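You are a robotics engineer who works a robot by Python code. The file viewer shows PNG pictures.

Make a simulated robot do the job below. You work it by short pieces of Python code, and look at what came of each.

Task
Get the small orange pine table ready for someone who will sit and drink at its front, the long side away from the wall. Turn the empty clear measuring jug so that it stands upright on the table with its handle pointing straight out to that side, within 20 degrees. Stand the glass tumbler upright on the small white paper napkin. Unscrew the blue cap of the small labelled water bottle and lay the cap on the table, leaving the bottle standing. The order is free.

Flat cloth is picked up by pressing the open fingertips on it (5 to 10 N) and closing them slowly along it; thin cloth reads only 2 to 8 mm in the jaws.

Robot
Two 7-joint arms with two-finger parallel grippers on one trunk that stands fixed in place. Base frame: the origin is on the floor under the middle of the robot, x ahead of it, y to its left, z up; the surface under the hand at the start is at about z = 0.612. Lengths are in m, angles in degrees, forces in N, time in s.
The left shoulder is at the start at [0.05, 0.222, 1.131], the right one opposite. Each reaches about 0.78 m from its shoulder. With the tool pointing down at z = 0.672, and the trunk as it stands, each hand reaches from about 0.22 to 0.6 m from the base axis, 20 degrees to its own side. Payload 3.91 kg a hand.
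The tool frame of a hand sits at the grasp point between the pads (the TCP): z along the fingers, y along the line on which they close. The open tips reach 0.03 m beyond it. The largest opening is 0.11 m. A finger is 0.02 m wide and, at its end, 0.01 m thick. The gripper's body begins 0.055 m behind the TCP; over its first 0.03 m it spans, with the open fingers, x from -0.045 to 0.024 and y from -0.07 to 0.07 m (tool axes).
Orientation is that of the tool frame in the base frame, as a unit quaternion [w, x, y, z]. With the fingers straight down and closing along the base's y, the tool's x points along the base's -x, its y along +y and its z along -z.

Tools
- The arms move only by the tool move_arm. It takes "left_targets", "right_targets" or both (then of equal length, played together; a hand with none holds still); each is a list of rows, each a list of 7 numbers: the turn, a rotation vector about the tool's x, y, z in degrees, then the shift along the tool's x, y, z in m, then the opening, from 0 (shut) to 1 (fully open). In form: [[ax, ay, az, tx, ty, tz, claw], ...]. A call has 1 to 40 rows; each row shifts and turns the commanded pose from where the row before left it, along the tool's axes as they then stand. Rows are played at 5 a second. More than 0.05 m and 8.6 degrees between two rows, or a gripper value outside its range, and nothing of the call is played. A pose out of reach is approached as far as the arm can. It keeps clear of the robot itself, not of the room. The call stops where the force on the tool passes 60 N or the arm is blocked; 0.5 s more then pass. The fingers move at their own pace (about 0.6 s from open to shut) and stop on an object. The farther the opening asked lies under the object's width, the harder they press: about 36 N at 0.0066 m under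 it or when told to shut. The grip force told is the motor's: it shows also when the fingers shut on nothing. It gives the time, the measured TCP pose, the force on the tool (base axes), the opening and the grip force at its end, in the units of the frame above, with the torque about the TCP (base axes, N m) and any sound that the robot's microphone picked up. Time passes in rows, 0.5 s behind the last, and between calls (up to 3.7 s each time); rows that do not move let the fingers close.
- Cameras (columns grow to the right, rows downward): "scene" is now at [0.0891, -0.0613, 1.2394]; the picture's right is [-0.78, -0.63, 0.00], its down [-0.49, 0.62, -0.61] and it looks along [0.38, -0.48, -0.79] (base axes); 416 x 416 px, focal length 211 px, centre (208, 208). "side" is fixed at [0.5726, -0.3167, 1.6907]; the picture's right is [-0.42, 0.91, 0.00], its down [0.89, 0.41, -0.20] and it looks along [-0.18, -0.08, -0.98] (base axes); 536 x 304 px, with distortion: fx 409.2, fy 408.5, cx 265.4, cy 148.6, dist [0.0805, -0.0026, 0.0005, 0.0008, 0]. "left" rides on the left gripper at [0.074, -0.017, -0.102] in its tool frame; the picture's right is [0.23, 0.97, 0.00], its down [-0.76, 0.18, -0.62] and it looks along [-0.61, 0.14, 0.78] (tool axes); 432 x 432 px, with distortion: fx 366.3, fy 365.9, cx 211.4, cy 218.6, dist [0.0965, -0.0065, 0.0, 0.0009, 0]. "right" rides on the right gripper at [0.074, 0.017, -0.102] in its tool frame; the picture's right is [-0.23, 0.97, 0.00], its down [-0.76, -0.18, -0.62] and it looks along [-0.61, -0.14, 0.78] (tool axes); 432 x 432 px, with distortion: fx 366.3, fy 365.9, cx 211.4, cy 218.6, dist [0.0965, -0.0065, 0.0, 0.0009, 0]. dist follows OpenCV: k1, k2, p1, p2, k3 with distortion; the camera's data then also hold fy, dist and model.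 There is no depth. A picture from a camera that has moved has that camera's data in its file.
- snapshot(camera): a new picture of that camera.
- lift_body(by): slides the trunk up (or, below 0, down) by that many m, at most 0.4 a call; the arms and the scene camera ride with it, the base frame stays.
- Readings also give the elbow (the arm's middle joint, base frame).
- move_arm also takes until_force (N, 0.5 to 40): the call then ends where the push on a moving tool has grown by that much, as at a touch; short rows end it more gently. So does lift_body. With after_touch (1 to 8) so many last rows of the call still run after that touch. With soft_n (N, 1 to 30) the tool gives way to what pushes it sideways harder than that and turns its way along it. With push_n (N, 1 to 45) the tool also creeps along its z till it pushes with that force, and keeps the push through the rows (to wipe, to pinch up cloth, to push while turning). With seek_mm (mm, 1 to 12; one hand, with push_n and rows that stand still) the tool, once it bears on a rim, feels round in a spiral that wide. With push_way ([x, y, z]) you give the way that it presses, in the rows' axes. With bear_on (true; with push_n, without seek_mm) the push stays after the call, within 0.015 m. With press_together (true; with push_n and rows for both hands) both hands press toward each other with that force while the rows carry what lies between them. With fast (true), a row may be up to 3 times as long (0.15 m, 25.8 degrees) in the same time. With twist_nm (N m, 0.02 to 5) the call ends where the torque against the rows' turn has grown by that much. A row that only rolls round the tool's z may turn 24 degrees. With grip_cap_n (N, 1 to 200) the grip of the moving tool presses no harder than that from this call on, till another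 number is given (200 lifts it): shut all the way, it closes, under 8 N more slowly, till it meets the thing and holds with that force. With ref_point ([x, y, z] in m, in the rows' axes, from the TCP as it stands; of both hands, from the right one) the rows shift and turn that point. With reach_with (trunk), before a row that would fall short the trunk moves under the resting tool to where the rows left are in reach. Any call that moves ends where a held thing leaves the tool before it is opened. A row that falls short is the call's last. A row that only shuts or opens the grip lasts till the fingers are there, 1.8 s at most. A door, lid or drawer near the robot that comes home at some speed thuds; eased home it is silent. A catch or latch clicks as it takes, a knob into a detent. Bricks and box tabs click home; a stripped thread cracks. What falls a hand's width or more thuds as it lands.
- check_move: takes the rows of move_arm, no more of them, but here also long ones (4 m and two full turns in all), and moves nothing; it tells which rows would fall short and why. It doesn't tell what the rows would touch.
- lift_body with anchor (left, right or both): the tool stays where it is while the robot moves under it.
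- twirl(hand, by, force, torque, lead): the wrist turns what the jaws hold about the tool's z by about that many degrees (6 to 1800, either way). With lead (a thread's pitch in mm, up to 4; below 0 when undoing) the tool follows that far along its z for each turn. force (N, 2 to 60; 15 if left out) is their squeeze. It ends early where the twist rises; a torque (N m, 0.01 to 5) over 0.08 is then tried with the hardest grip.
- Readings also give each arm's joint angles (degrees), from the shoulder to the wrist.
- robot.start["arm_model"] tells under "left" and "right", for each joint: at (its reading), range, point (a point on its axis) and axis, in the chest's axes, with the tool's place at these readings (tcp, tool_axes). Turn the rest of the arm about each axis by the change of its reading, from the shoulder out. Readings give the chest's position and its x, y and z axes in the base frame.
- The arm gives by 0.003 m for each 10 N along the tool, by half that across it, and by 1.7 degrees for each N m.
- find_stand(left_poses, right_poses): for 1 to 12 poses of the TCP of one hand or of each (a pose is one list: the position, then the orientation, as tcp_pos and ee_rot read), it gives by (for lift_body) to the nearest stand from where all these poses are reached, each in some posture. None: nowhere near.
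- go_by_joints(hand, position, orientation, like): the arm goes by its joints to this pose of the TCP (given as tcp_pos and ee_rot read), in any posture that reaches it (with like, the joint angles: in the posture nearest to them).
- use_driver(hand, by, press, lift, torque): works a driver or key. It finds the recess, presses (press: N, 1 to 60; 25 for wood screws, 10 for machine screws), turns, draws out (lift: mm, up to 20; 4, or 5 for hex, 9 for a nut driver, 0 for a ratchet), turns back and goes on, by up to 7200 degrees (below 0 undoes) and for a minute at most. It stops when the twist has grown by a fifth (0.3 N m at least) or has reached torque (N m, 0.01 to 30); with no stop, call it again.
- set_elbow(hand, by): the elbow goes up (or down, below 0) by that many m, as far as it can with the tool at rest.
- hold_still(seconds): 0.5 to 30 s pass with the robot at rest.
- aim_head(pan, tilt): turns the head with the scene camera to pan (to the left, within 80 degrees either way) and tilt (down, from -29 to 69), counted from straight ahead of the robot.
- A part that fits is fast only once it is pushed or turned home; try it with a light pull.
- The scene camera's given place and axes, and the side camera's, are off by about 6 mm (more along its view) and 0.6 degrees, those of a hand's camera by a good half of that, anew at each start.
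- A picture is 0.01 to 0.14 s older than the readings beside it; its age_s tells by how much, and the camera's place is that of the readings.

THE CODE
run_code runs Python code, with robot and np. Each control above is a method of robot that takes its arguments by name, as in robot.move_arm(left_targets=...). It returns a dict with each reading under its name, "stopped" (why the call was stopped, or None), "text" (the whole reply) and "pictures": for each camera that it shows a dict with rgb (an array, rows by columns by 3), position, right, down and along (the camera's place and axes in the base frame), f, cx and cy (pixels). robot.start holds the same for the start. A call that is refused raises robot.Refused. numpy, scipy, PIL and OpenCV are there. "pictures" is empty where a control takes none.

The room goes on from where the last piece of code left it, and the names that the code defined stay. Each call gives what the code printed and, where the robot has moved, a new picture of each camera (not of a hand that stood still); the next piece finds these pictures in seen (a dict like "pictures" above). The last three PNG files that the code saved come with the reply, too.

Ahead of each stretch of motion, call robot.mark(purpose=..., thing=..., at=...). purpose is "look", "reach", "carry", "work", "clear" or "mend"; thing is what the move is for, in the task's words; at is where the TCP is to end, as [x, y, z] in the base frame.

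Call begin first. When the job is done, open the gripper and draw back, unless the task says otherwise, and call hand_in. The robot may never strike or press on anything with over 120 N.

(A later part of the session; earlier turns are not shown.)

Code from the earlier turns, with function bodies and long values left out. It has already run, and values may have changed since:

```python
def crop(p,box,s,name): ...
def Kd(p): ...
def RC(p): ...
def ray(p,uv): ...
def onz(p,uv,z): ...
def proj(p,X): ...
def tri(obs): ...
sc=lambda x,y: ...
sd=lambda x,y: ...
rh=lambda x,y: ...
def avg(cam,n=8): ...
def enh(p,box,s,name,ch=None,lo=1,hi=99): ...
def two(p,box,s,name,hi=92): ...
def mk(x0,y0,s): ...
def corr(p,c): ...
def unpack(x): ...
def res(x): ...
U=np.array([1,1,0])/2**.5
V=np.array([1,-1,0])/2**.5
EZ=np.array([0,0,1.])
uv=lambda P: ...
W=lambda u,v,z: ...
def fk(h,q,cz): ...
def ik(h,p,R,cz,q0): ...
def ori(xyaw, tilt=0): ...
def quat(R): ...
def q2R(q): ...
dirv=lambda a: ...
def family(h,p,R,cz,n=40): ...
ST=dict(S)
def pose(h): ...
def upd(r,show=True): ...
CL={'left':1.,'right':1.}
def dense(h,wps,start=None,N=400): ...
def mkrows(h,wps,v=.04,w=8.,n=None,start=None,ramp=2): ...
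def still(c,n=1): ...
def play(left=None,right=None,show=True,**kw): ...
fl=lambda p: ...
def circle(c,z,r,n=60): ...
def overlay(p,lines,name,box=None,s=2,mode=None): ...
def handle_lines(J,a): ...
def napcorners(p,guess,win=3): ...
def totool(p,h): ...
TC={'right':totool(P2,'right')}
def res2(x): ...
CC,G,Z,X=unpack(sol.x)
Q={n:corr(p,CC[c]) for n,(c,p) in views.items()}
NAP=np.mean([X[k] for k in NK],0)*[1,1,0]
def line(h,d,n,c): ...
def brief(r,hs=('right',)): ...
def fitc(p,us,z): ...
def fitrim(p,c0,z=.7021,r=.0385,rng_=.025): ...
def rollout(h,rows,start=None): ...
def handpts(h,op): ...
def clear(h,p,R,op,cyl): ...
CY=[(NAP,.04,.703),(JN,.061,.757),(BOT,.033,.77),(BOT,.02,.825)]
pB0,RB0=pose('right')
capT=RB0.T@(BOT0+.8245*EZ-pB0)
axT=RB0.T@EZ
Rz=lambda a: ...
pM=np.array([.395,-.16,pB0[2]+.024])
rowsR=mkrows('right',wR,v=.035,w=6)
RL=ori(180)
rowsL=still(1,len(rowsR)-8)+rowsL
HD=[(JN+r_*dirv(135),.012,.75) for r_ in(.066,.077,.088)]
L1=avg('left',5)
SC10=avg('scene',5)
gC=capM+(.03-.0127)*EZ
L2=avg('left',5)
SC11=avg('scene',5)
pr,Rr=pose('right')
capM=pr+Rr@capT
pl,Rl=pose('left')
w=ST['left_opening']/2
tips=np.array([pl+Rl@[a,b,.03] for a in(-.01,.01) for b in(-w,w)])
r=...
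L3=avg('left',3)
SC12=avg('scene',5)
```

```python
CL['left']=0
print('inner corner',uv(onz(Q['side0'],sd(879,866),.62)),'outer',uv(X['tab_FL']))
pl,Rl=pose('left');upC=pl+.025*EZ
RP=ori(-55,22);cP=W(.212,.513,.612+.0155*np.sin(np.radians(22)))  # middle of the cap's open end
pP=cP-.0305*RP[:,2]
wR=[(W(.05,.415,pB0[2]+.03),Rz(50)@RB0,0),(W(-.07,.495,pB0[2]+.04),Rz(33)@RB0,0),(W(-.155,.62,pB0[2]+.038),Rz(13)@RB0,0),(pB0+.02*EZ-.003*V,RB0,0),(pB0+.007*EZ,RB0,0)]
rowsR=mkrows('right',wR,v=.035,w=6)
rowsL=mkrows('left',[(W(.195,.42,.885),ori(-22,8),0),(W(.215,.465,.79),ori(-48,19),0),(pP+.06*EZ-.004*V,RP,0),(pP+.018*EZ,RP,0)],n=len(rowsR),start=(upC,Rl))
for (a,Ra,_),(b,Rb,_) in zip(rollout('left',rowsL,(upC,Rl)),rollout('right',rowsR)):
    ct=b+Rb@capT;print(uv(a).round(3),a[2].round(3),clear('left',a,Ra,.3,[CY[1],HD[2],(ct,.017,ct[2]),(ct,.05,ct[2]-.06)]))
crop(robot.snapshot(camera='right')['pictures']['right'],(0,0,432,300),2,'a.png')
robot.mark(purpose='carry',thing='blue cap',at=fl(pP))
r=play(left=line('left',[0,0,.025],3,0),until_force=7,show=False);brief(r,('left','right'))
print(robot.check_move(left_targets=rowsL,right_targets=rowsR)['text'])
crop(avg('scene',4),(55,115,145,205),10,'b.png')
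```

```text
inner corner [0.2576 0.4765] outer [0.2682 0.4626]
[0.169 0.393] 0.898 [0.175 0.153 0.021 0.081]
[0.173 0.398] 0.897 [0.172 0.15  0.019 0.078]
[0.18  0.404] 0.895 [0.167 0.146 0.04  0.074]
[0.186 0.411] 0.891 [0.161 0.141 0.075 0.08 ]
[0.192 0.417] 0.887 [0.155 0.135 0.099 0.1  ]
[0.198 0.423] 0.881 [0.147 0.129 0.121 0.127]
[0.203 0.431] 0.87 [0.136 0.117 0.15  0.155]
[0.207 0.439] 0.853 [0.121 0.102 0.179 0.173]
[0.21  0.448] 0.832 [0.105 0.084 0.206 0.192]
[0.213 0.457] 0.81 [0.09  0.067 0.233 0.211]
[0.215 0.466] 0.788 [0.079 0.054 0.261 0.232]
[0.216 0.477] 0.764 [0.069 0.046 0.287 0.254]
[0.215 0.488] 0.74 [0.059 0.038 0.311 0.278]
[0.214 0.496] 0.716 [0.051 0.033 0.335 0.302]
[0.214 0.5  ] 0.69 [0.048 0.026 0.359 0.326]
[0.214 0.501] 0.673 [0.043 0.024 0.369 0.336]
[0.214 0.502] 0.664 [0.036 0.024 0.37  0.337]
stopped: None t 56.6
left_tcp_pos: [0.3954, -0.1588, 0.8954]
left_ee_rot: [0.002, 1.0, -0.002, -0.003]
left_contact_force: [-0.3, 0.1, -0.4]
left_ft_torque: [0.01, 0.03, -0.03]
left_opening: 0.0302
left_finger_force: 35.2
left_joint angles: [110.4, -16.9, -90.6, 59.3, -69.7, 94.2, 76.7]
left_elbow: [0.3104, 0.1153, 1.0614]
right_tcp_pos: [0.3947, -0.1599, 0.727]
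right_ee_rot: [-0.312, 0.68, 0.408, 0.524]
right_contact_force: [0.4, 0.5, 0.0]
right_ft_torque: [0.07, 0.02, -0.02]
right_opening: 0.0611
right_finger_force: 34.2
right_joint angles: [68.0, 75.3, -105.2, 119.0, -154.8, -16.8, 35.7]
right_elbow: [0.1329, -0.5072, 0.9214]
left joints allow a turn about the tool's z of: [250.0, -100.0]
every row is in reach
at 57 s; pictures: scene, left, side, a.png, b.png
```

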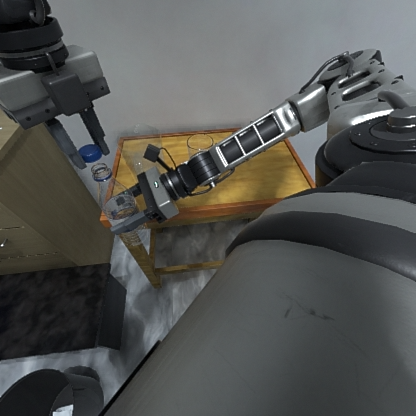

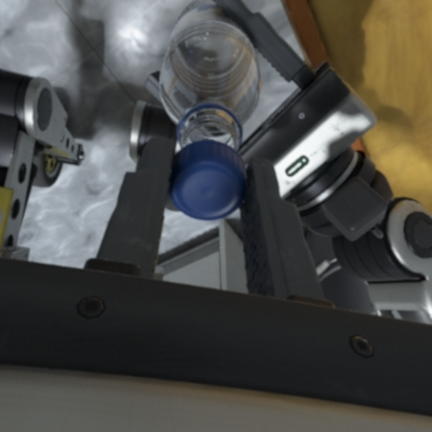

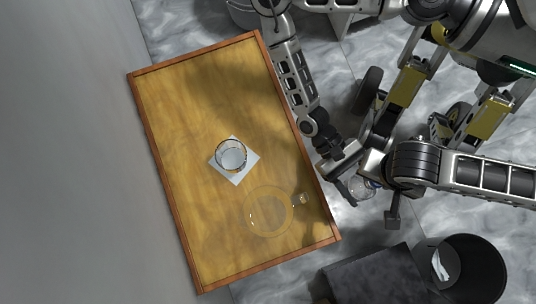

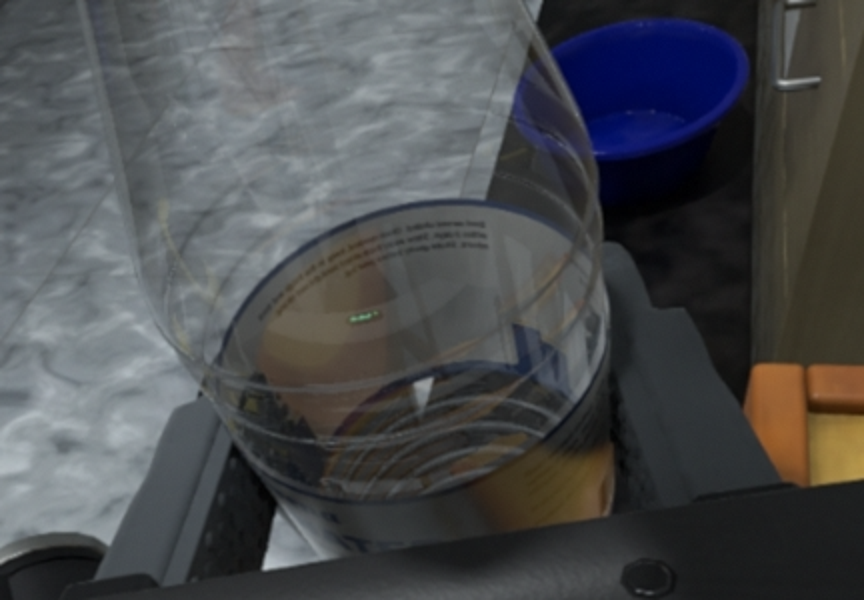

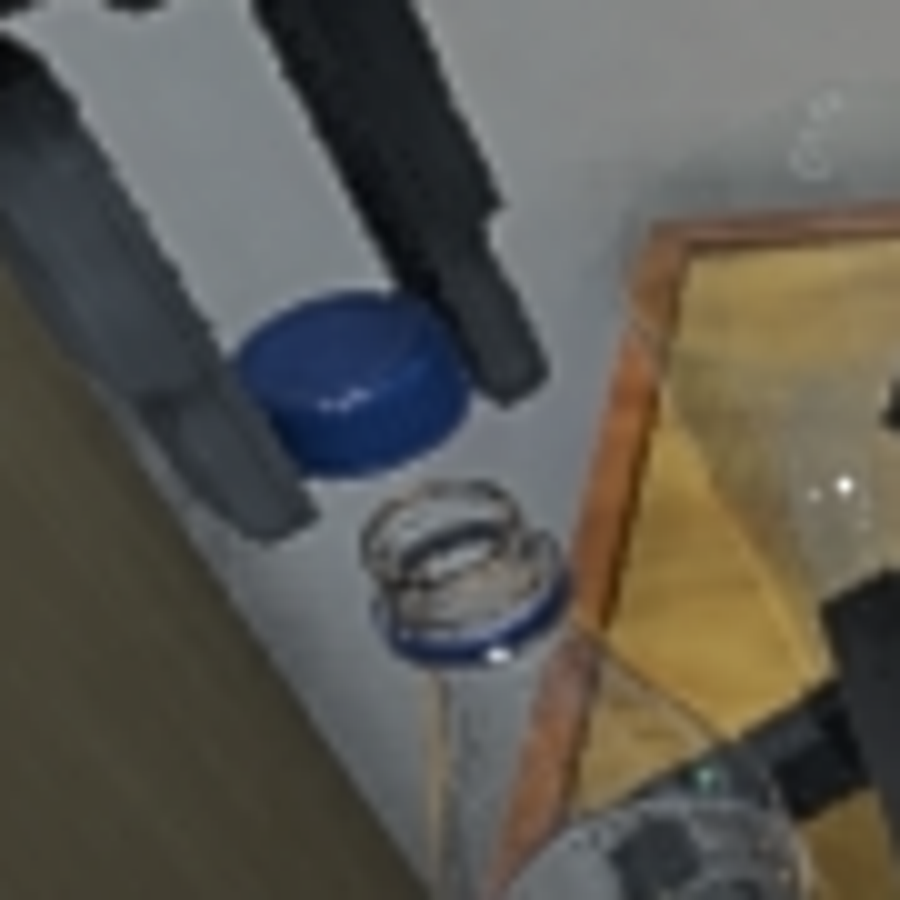

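```python
wR[-1]=(pB0+.008*EZ,RB0,0)
rowsR=mkrows('right',wR,v=.035,w=6)
rowsL=mkrows('left',[(W(.195,.42,.885),ori(-22,8),0),(W(.217,.465,.79),ori(-48,19),0),(pP+.06*EZ-.004*V+.002*U,RP,0),(pP+.016*EZ+.002*U,RP,0)],n=len(rowsR))
cc=robot.check_move(left_targets=rowsL,right_targets=rowsR)['text'];print(cc)
if cc.startswith('every'):
    robot.mark(purpose='carry',thing='water bottle',at=fl(pB0))
    r=play(left=rowsL,right=rowsR,show=False);brief(r,('left','right'))
    L4=corr(avg('left',3),CC['left'])
    pl,Rl=pose('left');cn=pl+.0305*Rl[:,2];print(uv(cn),cn[2])
    overlay(L4,[circle(cn,.612,.0155),[W(.2576,v_,.62) for v_ in np.linspace(.4765,.6,30)],[W(u_,.4765,.62) for u_ in np.linspace(.1,.2576,30)]],'a.png',(0,0,432,320),3,'raw')
```

```text
every row is in reach
stopped: None t 60.5
left_tcp_pos: [0.5083, -0.1993, 0.6632]
left_ee_rot: [0.089, 0.871, -0.451, 0.173]
left_contact_force: [-0.4, -0.1, -0.2]
left_ft_torque: [-0.01, 0.02, 0.0]
left_opening: 0.0302
left_finger_force: 35.2
left_joint angles: [79.0, -21.4, -102.9, 38.7, -92.6, 54.3, 7.8]
left_elbow: [0.3138, 0.0945, 0.9047]
right_tcp_pos: [0.3649, -0.6259, 0.7174]
right_ee_rot: [0.002, 0.793, 0.003, 0.609]
right_contact_force: [0.0, 0.6, -0.9]
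right_ft_torque: [0.02, -0.02, 0.01]
right_opening: 0.0611
right_finger_force: 33.9
right_joint angles: [60.7, 100.9, -110.6, 82.2, -117.2, -39.6, 28.7]
right_elbow: [0.0144, -0.5177, 0.9726]
left joints allow a turn about the tool's z of: [180.0, -160.0]
right joints allow a turn about the tool's z of: [140.0, -230.0]
[0.2166 0.5118] 0.6350090993827333
at 60 s; pictures: scene, right, left, side, a.png
```

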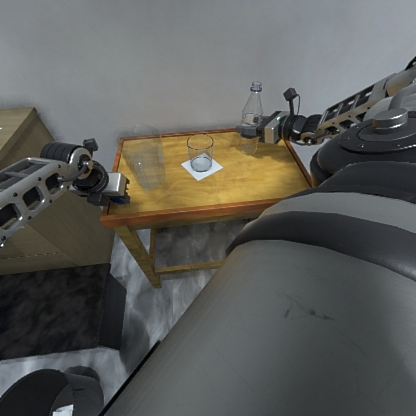

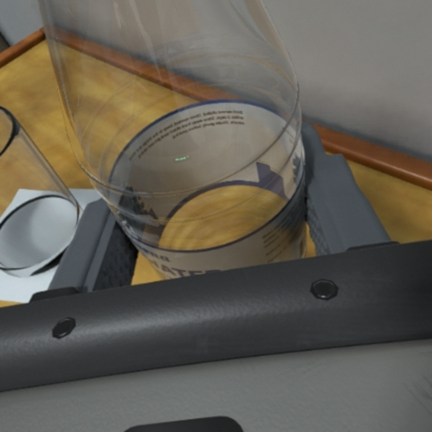

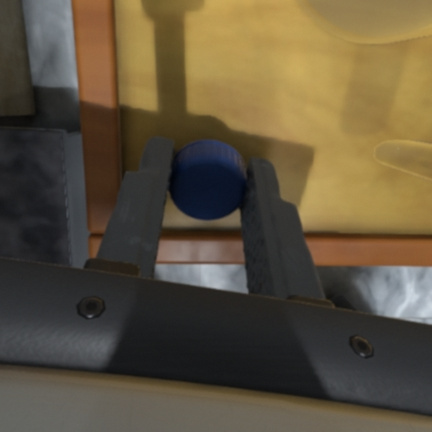

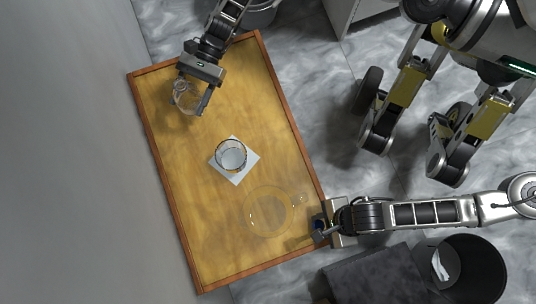

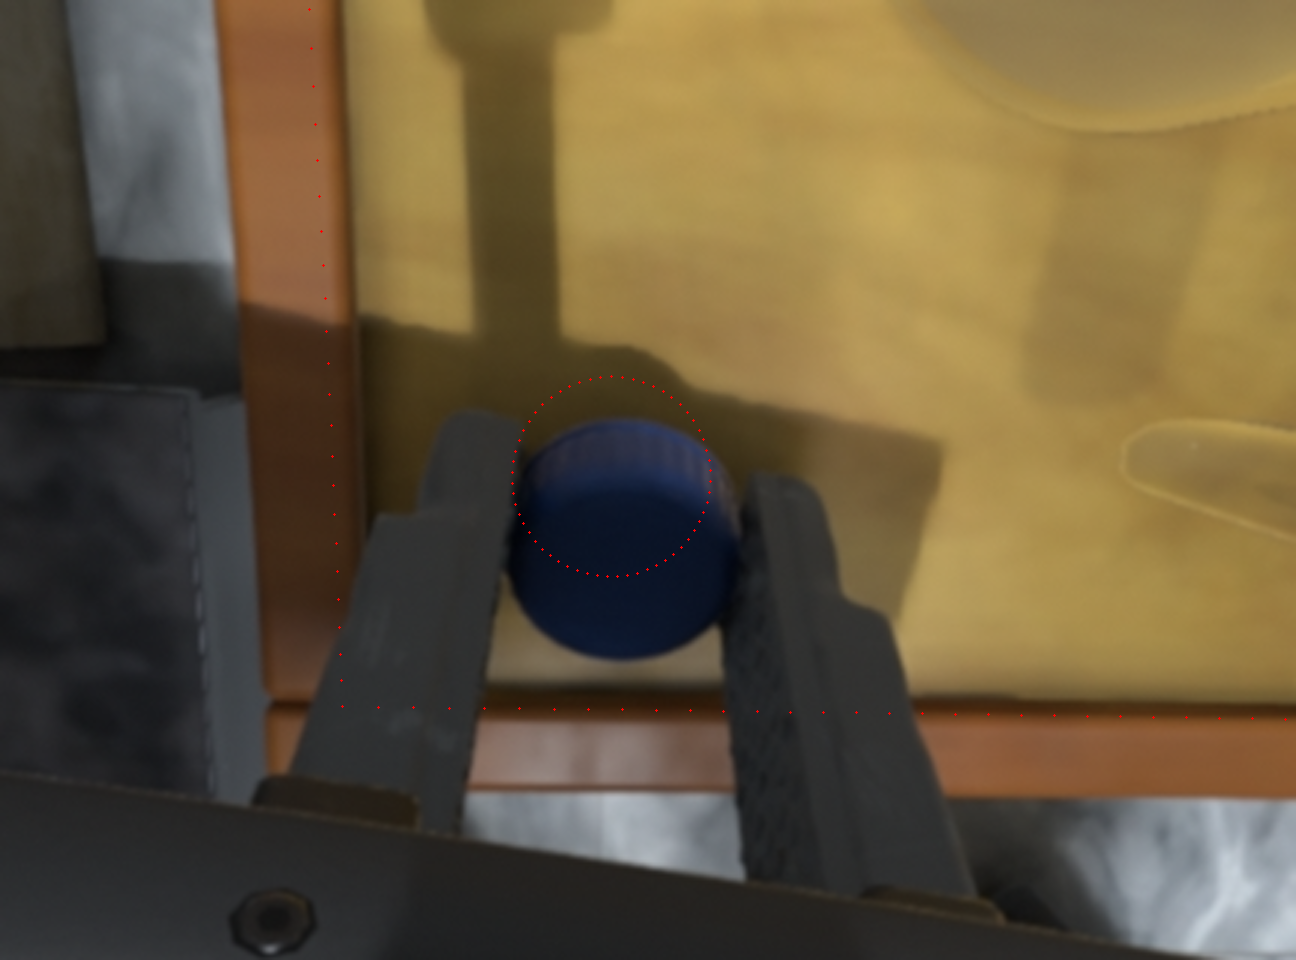

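```python
r=play(right=line('right',[0,.0015,-.0155],5,0),until_force=3,show=False);brief(r)
robot.mark(purpose='carry',thing='blue cap',at=fl(pP))
r=play(left=line('left',-.004*U-.021*EZ,7,0),until_force=3,show=False);brief(r,('left','right'))
```

```text
stopped: stopped in row 5 (right hand): the force on the tool changed by as much as was asked; the commanded pose now lies on the row's line, as far along as the tool got t 62.2
right_tcp_pos: [0.3654, -0.6246, 0.7051]
right_ee_rot: [0.002, 0.794, 0.002, 0.608]
right_contact_force: [0.5, -0.4, -0.5]
right_ft_torque: [0.0, 0.01, 0.0]
right_opening: 0.0611
right_finger_force: 33.8
right_joint angles: [60.1, 99.0, -112.2, 80.7, -114.9, -41.3, 27.0]
right_elbow: [0.0236, -0.5198, 0.9695]
right joints allow a turn about the tool's z of: [140.0, -200.0]
stopped in row 5 (right hand): the force on the tool changed by as much as was asked; the commanded pose now lies on the row's line, as far along as the tool got
stopped: stopped in row 7 (left hand): the force on the tool changed by as much as was asked; the commanded pose now lies on the row's line, as far along as the tool got t 64.4
left_tcp_pos: [0.5042, -0.2001, 0.6437]
left_ee_rot: [0.089, 0.871, -0.451, 0.172]
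left_contact_force: [0.1, 0.7, -0.5]
left_ft_torque: [0.02, 0.03, 0.04]
left_opening: 0.0302
left_finger_force: 35.4
left_joint angles: [76.6, -22.4, -104.0, 36.7, -93.4, 52.6, 7.3]
left_elbow: [0.3084, 0.0896, 0.8956]
right_tcp_pos: [0.3654, -0.6246, 0.7051]
right_ee_rot: [0.002, 0.794, 0.002, 0.608]
right_contact_force: [1.2, -0.1, -0.9]
right_ft_torque: [0.0, 0.01, 0.02]
right_opening: 0.0611
right_finger_force: 34.4
right_joint angles: [60.1, 99.0, -112.1, 80.7, -114.9, -41.3, 27.0]
right_elbow: [0.0236, -0.5198, 0.9695]
left joints allow a turn about the tool's z of: [180.0, -160.0]
stopped in row 7 (left hand): the force on the tool changed by as much as was asked; the commanded pose now lies on the row's line, as far along as the tool got
at 64 s; pictures: scene, right, left, side
```

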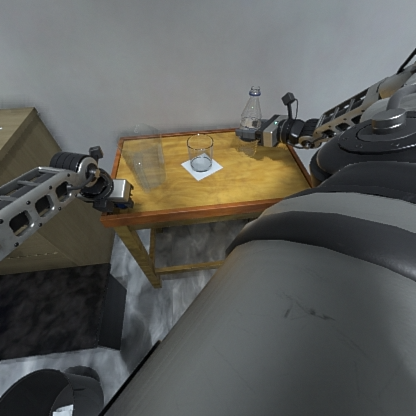

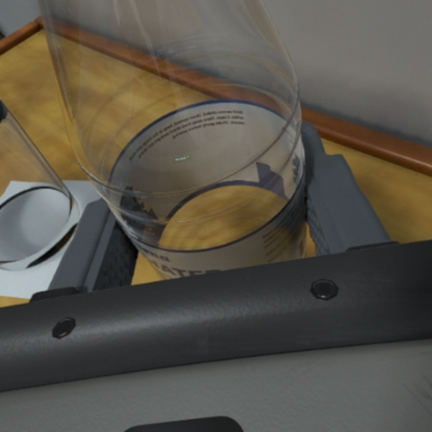

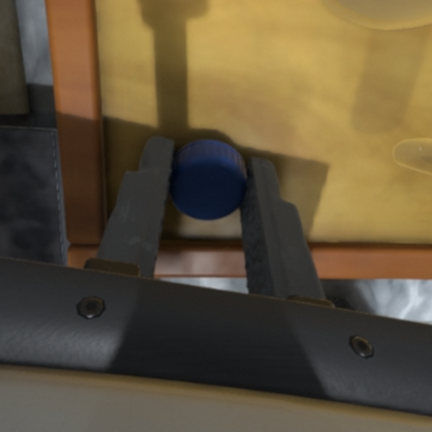

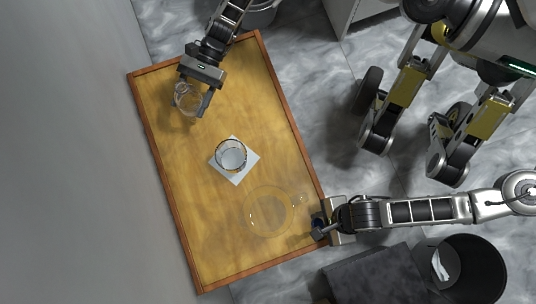

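```python
pl,Rl=pose('left');pr,Rr=pose('right')
eL=pl-.12*Rl[:,2]-.03*V;eR=pr-.11*Rr[:,2]+.02*EZ
CL['left']=.37;CL['right']=1
rowsL=still(.28)+still(.33)+still(.37,2)+mkrows('left',[(pl-.045*Rl[:,2],Rl,.37),(eL,Rl,.8)],n=7)
rowsR=still(.57)+still(.65)+still(1,2)+mkrows('right',[(pr-.06*Rr[:,2]+.005*EZ,Rr,1),(eR,Rr,1)],n=7)
cc=robot.check_move(left_targets=rowsL,right_targets=rowsR)['text'];print(cc)
print(np.min([clear('left',p,R,o,[CY[1]]+HD) for p,R,o in rollout('left',rowsL)],0))
if cc.startswith('every'):
    robot.mark(purpose='clear',thing='water bottle and blue cap',at=fl(eR))
    r=play(left=rowsL,right=rowsR,show=False);brief(r,('left','right'))
    SF=avg('side',6);CF=avg('scene',6)
    crop(SF,(115,20,355,304),4,'a.png');crop(CF,(90,70,320,235),5,'b.png');two(SF,(222,170,322,245),7,'c.png',88)
```

```text
every row is in reach
[0.022 0.043 0.036 0.028]
stopped: None t 68.0
left_tcp_pos: [0.4577, -0.1434, 0.755]
left_ee_rot: [0.088, 0.872, -0.448, 0.176]
left_contact_force: [-0.3, 0.5, 0.2]
left_ft_torque: [0.04, 0.01, 0.01]
left_opening: 0.0878
left_finger_force: 0.1
left_joint angles: [93.9, -1.9, -101.0, 79.0, -95.2, 59.8, 29.4]
left_elbow: [0.3459, 0.1943, 0.9801]
right_tcp_pos: [0.2606, -0.627, 0.7539]
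right_ee_rot: [0.002, 0.793, 0.002, 0.609]
right_contact_force: [0.1, 0.9, -0.7]
right_ft_torque: [0.0, -0.05, 0.0]
right_opening: 0.1101
right_finger_force: 0.0
right_joint angles: [54.5, 117.1, -111.7, 91.8, -122.7, -49.0, 31.3]
right_elbow: [-0.0519, -0.4937, 1.0263]
left joints allow a turn about the tool's z of: [200.0, -140.0]
right joints allow a turn about the tool's z of: [140.0, -230.0]
at 68 s; pictures: scene, right, left, side, a.png, b.png, c.png
```

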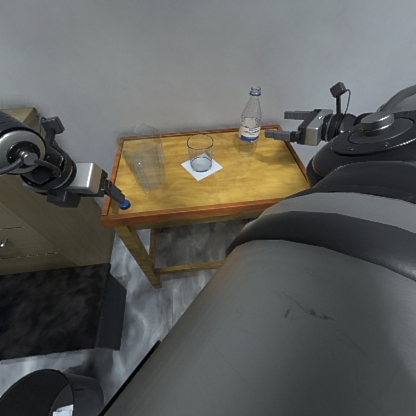

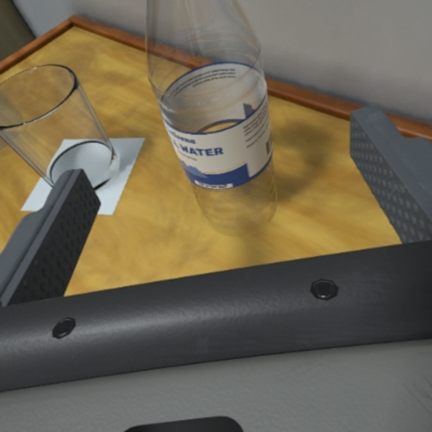

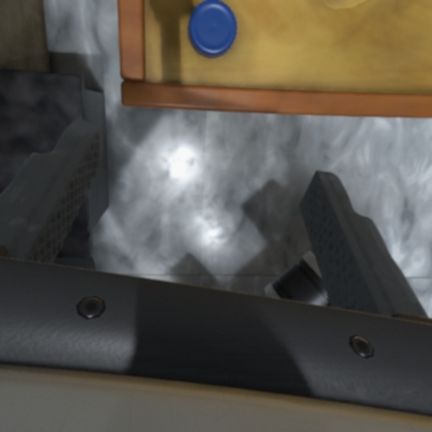

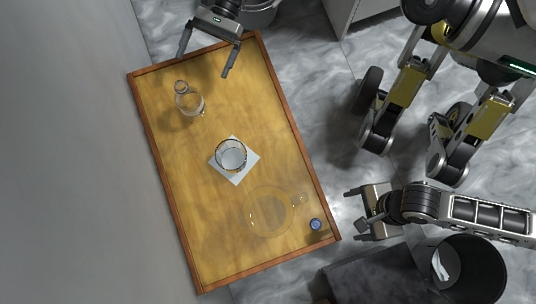

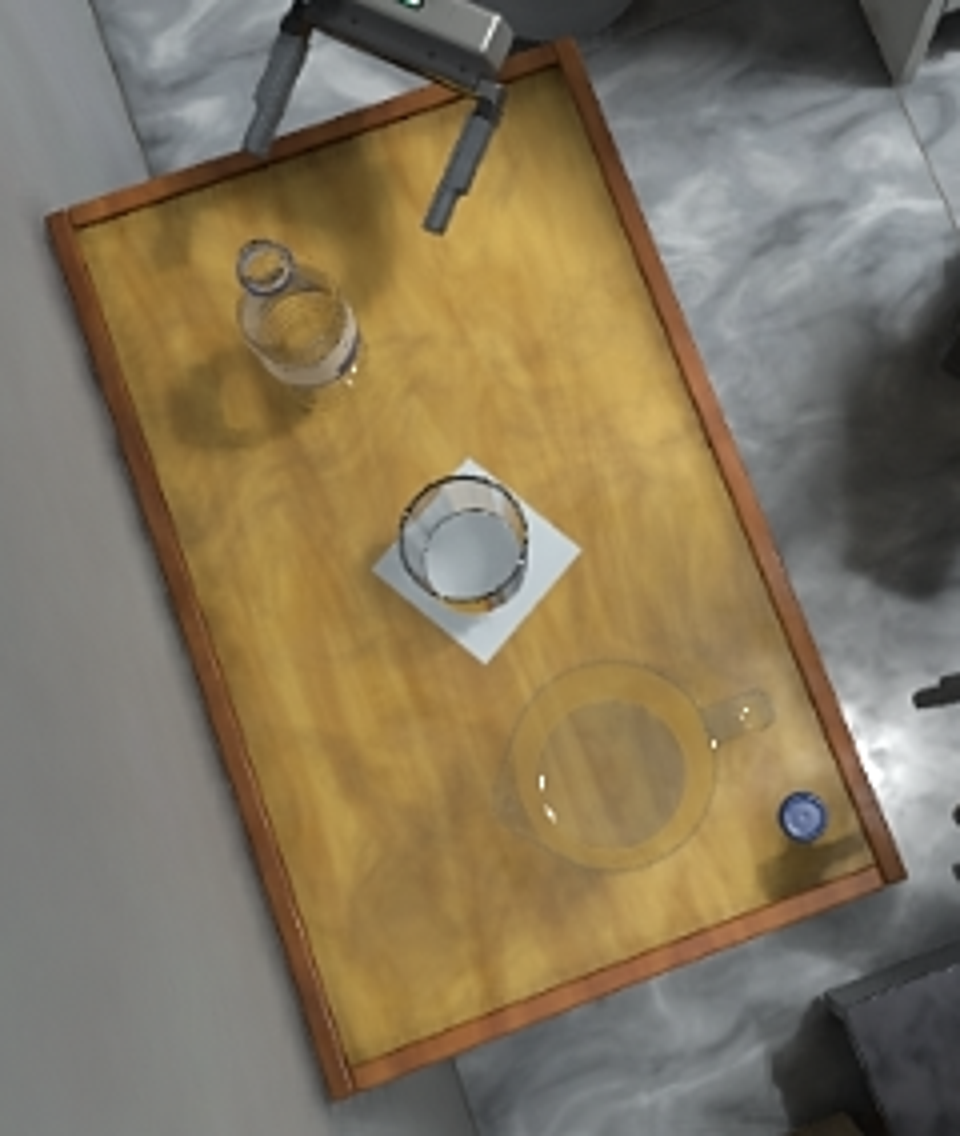

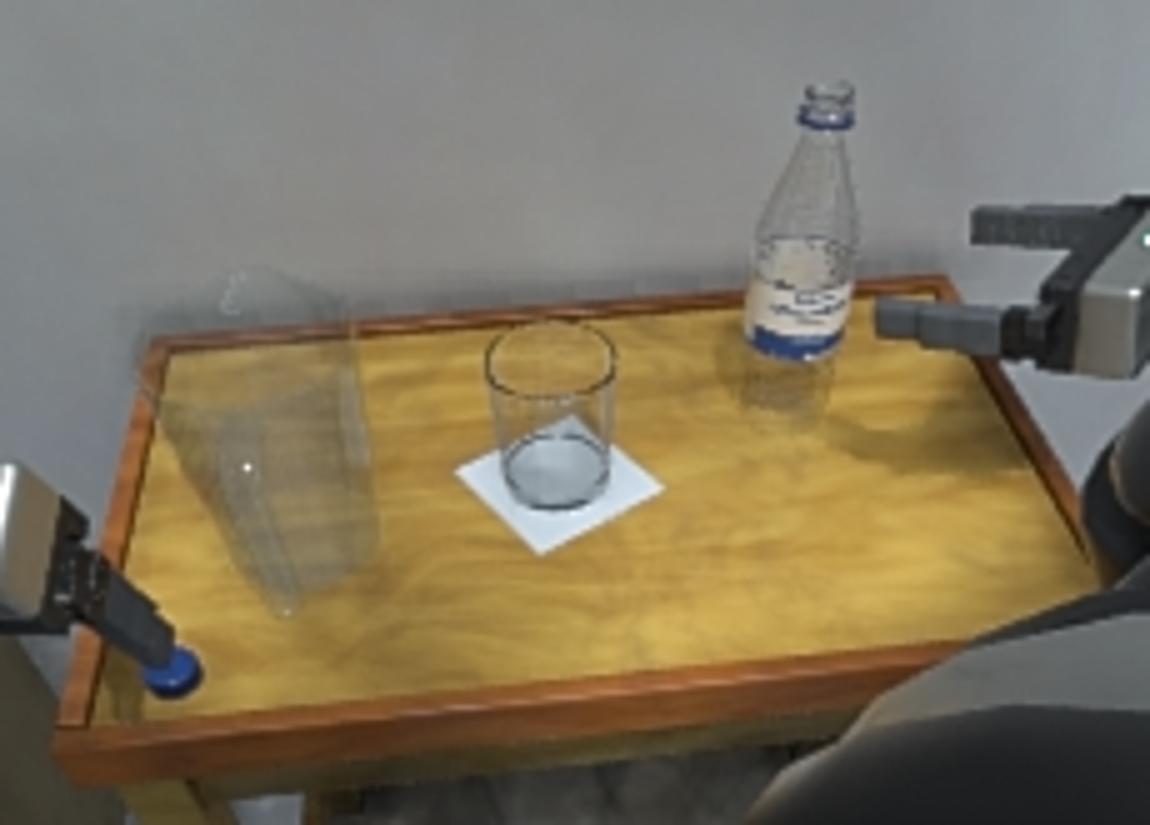

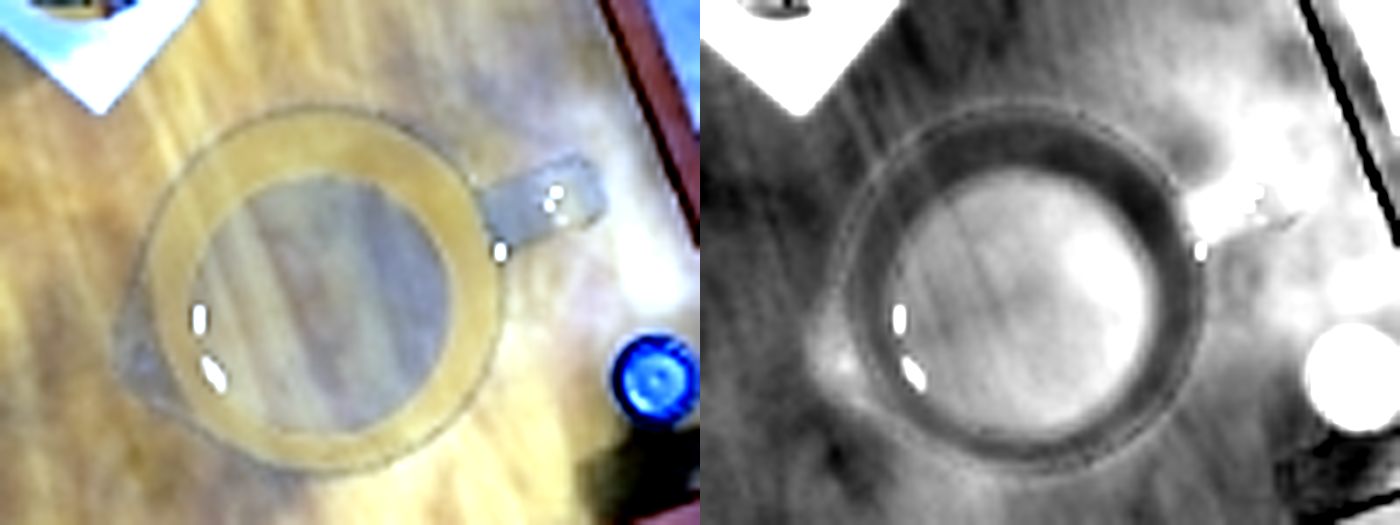

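```python
QS=corr(SF,CC['side']);m7=mk(222,170,7)
c,_=fitc(QS,m7([(320,104),(190,160),(450,158),(503,290),(450,420),(320,473),(220,440)]),.756)
h=onz(QS,m7([(598,184)])[0],.742);d=h[:2]-c[:2]
e=onz(QS,sd(907,877),.622)-onz(QS,sd(573,36),.622)
print('handle',np.degrees(np.arctan2(d[1],d[0])),'front normal',np.degrees(np.arctan2(e[1],e[0]))+90,'jug moved',np.linalg.norm(c[:2]-G['jug']))
print('tumbler off napkin middle',onz(QS,sd(464,539),.7025)[:2]-NAP[:2])
print('bottle moved',onz(QS,sd(263,263),.822)[:2]-G['bot'])
print('cap',uv(onz(QS,sd(803,817),.625)))
```

```text
handle 134.83144637140074 front normal 134.7911596865734 jug moved 0.015999631634175893
tumbler off napkin middle [0.0018 0.0002]
bottle moved [ 0.0005 -0.0018]
cap [0.2125 0.5108]
at 68 s; pictures: none, as the robot has not moved
```

Request:
hand_in()

```text
Handed in.
```

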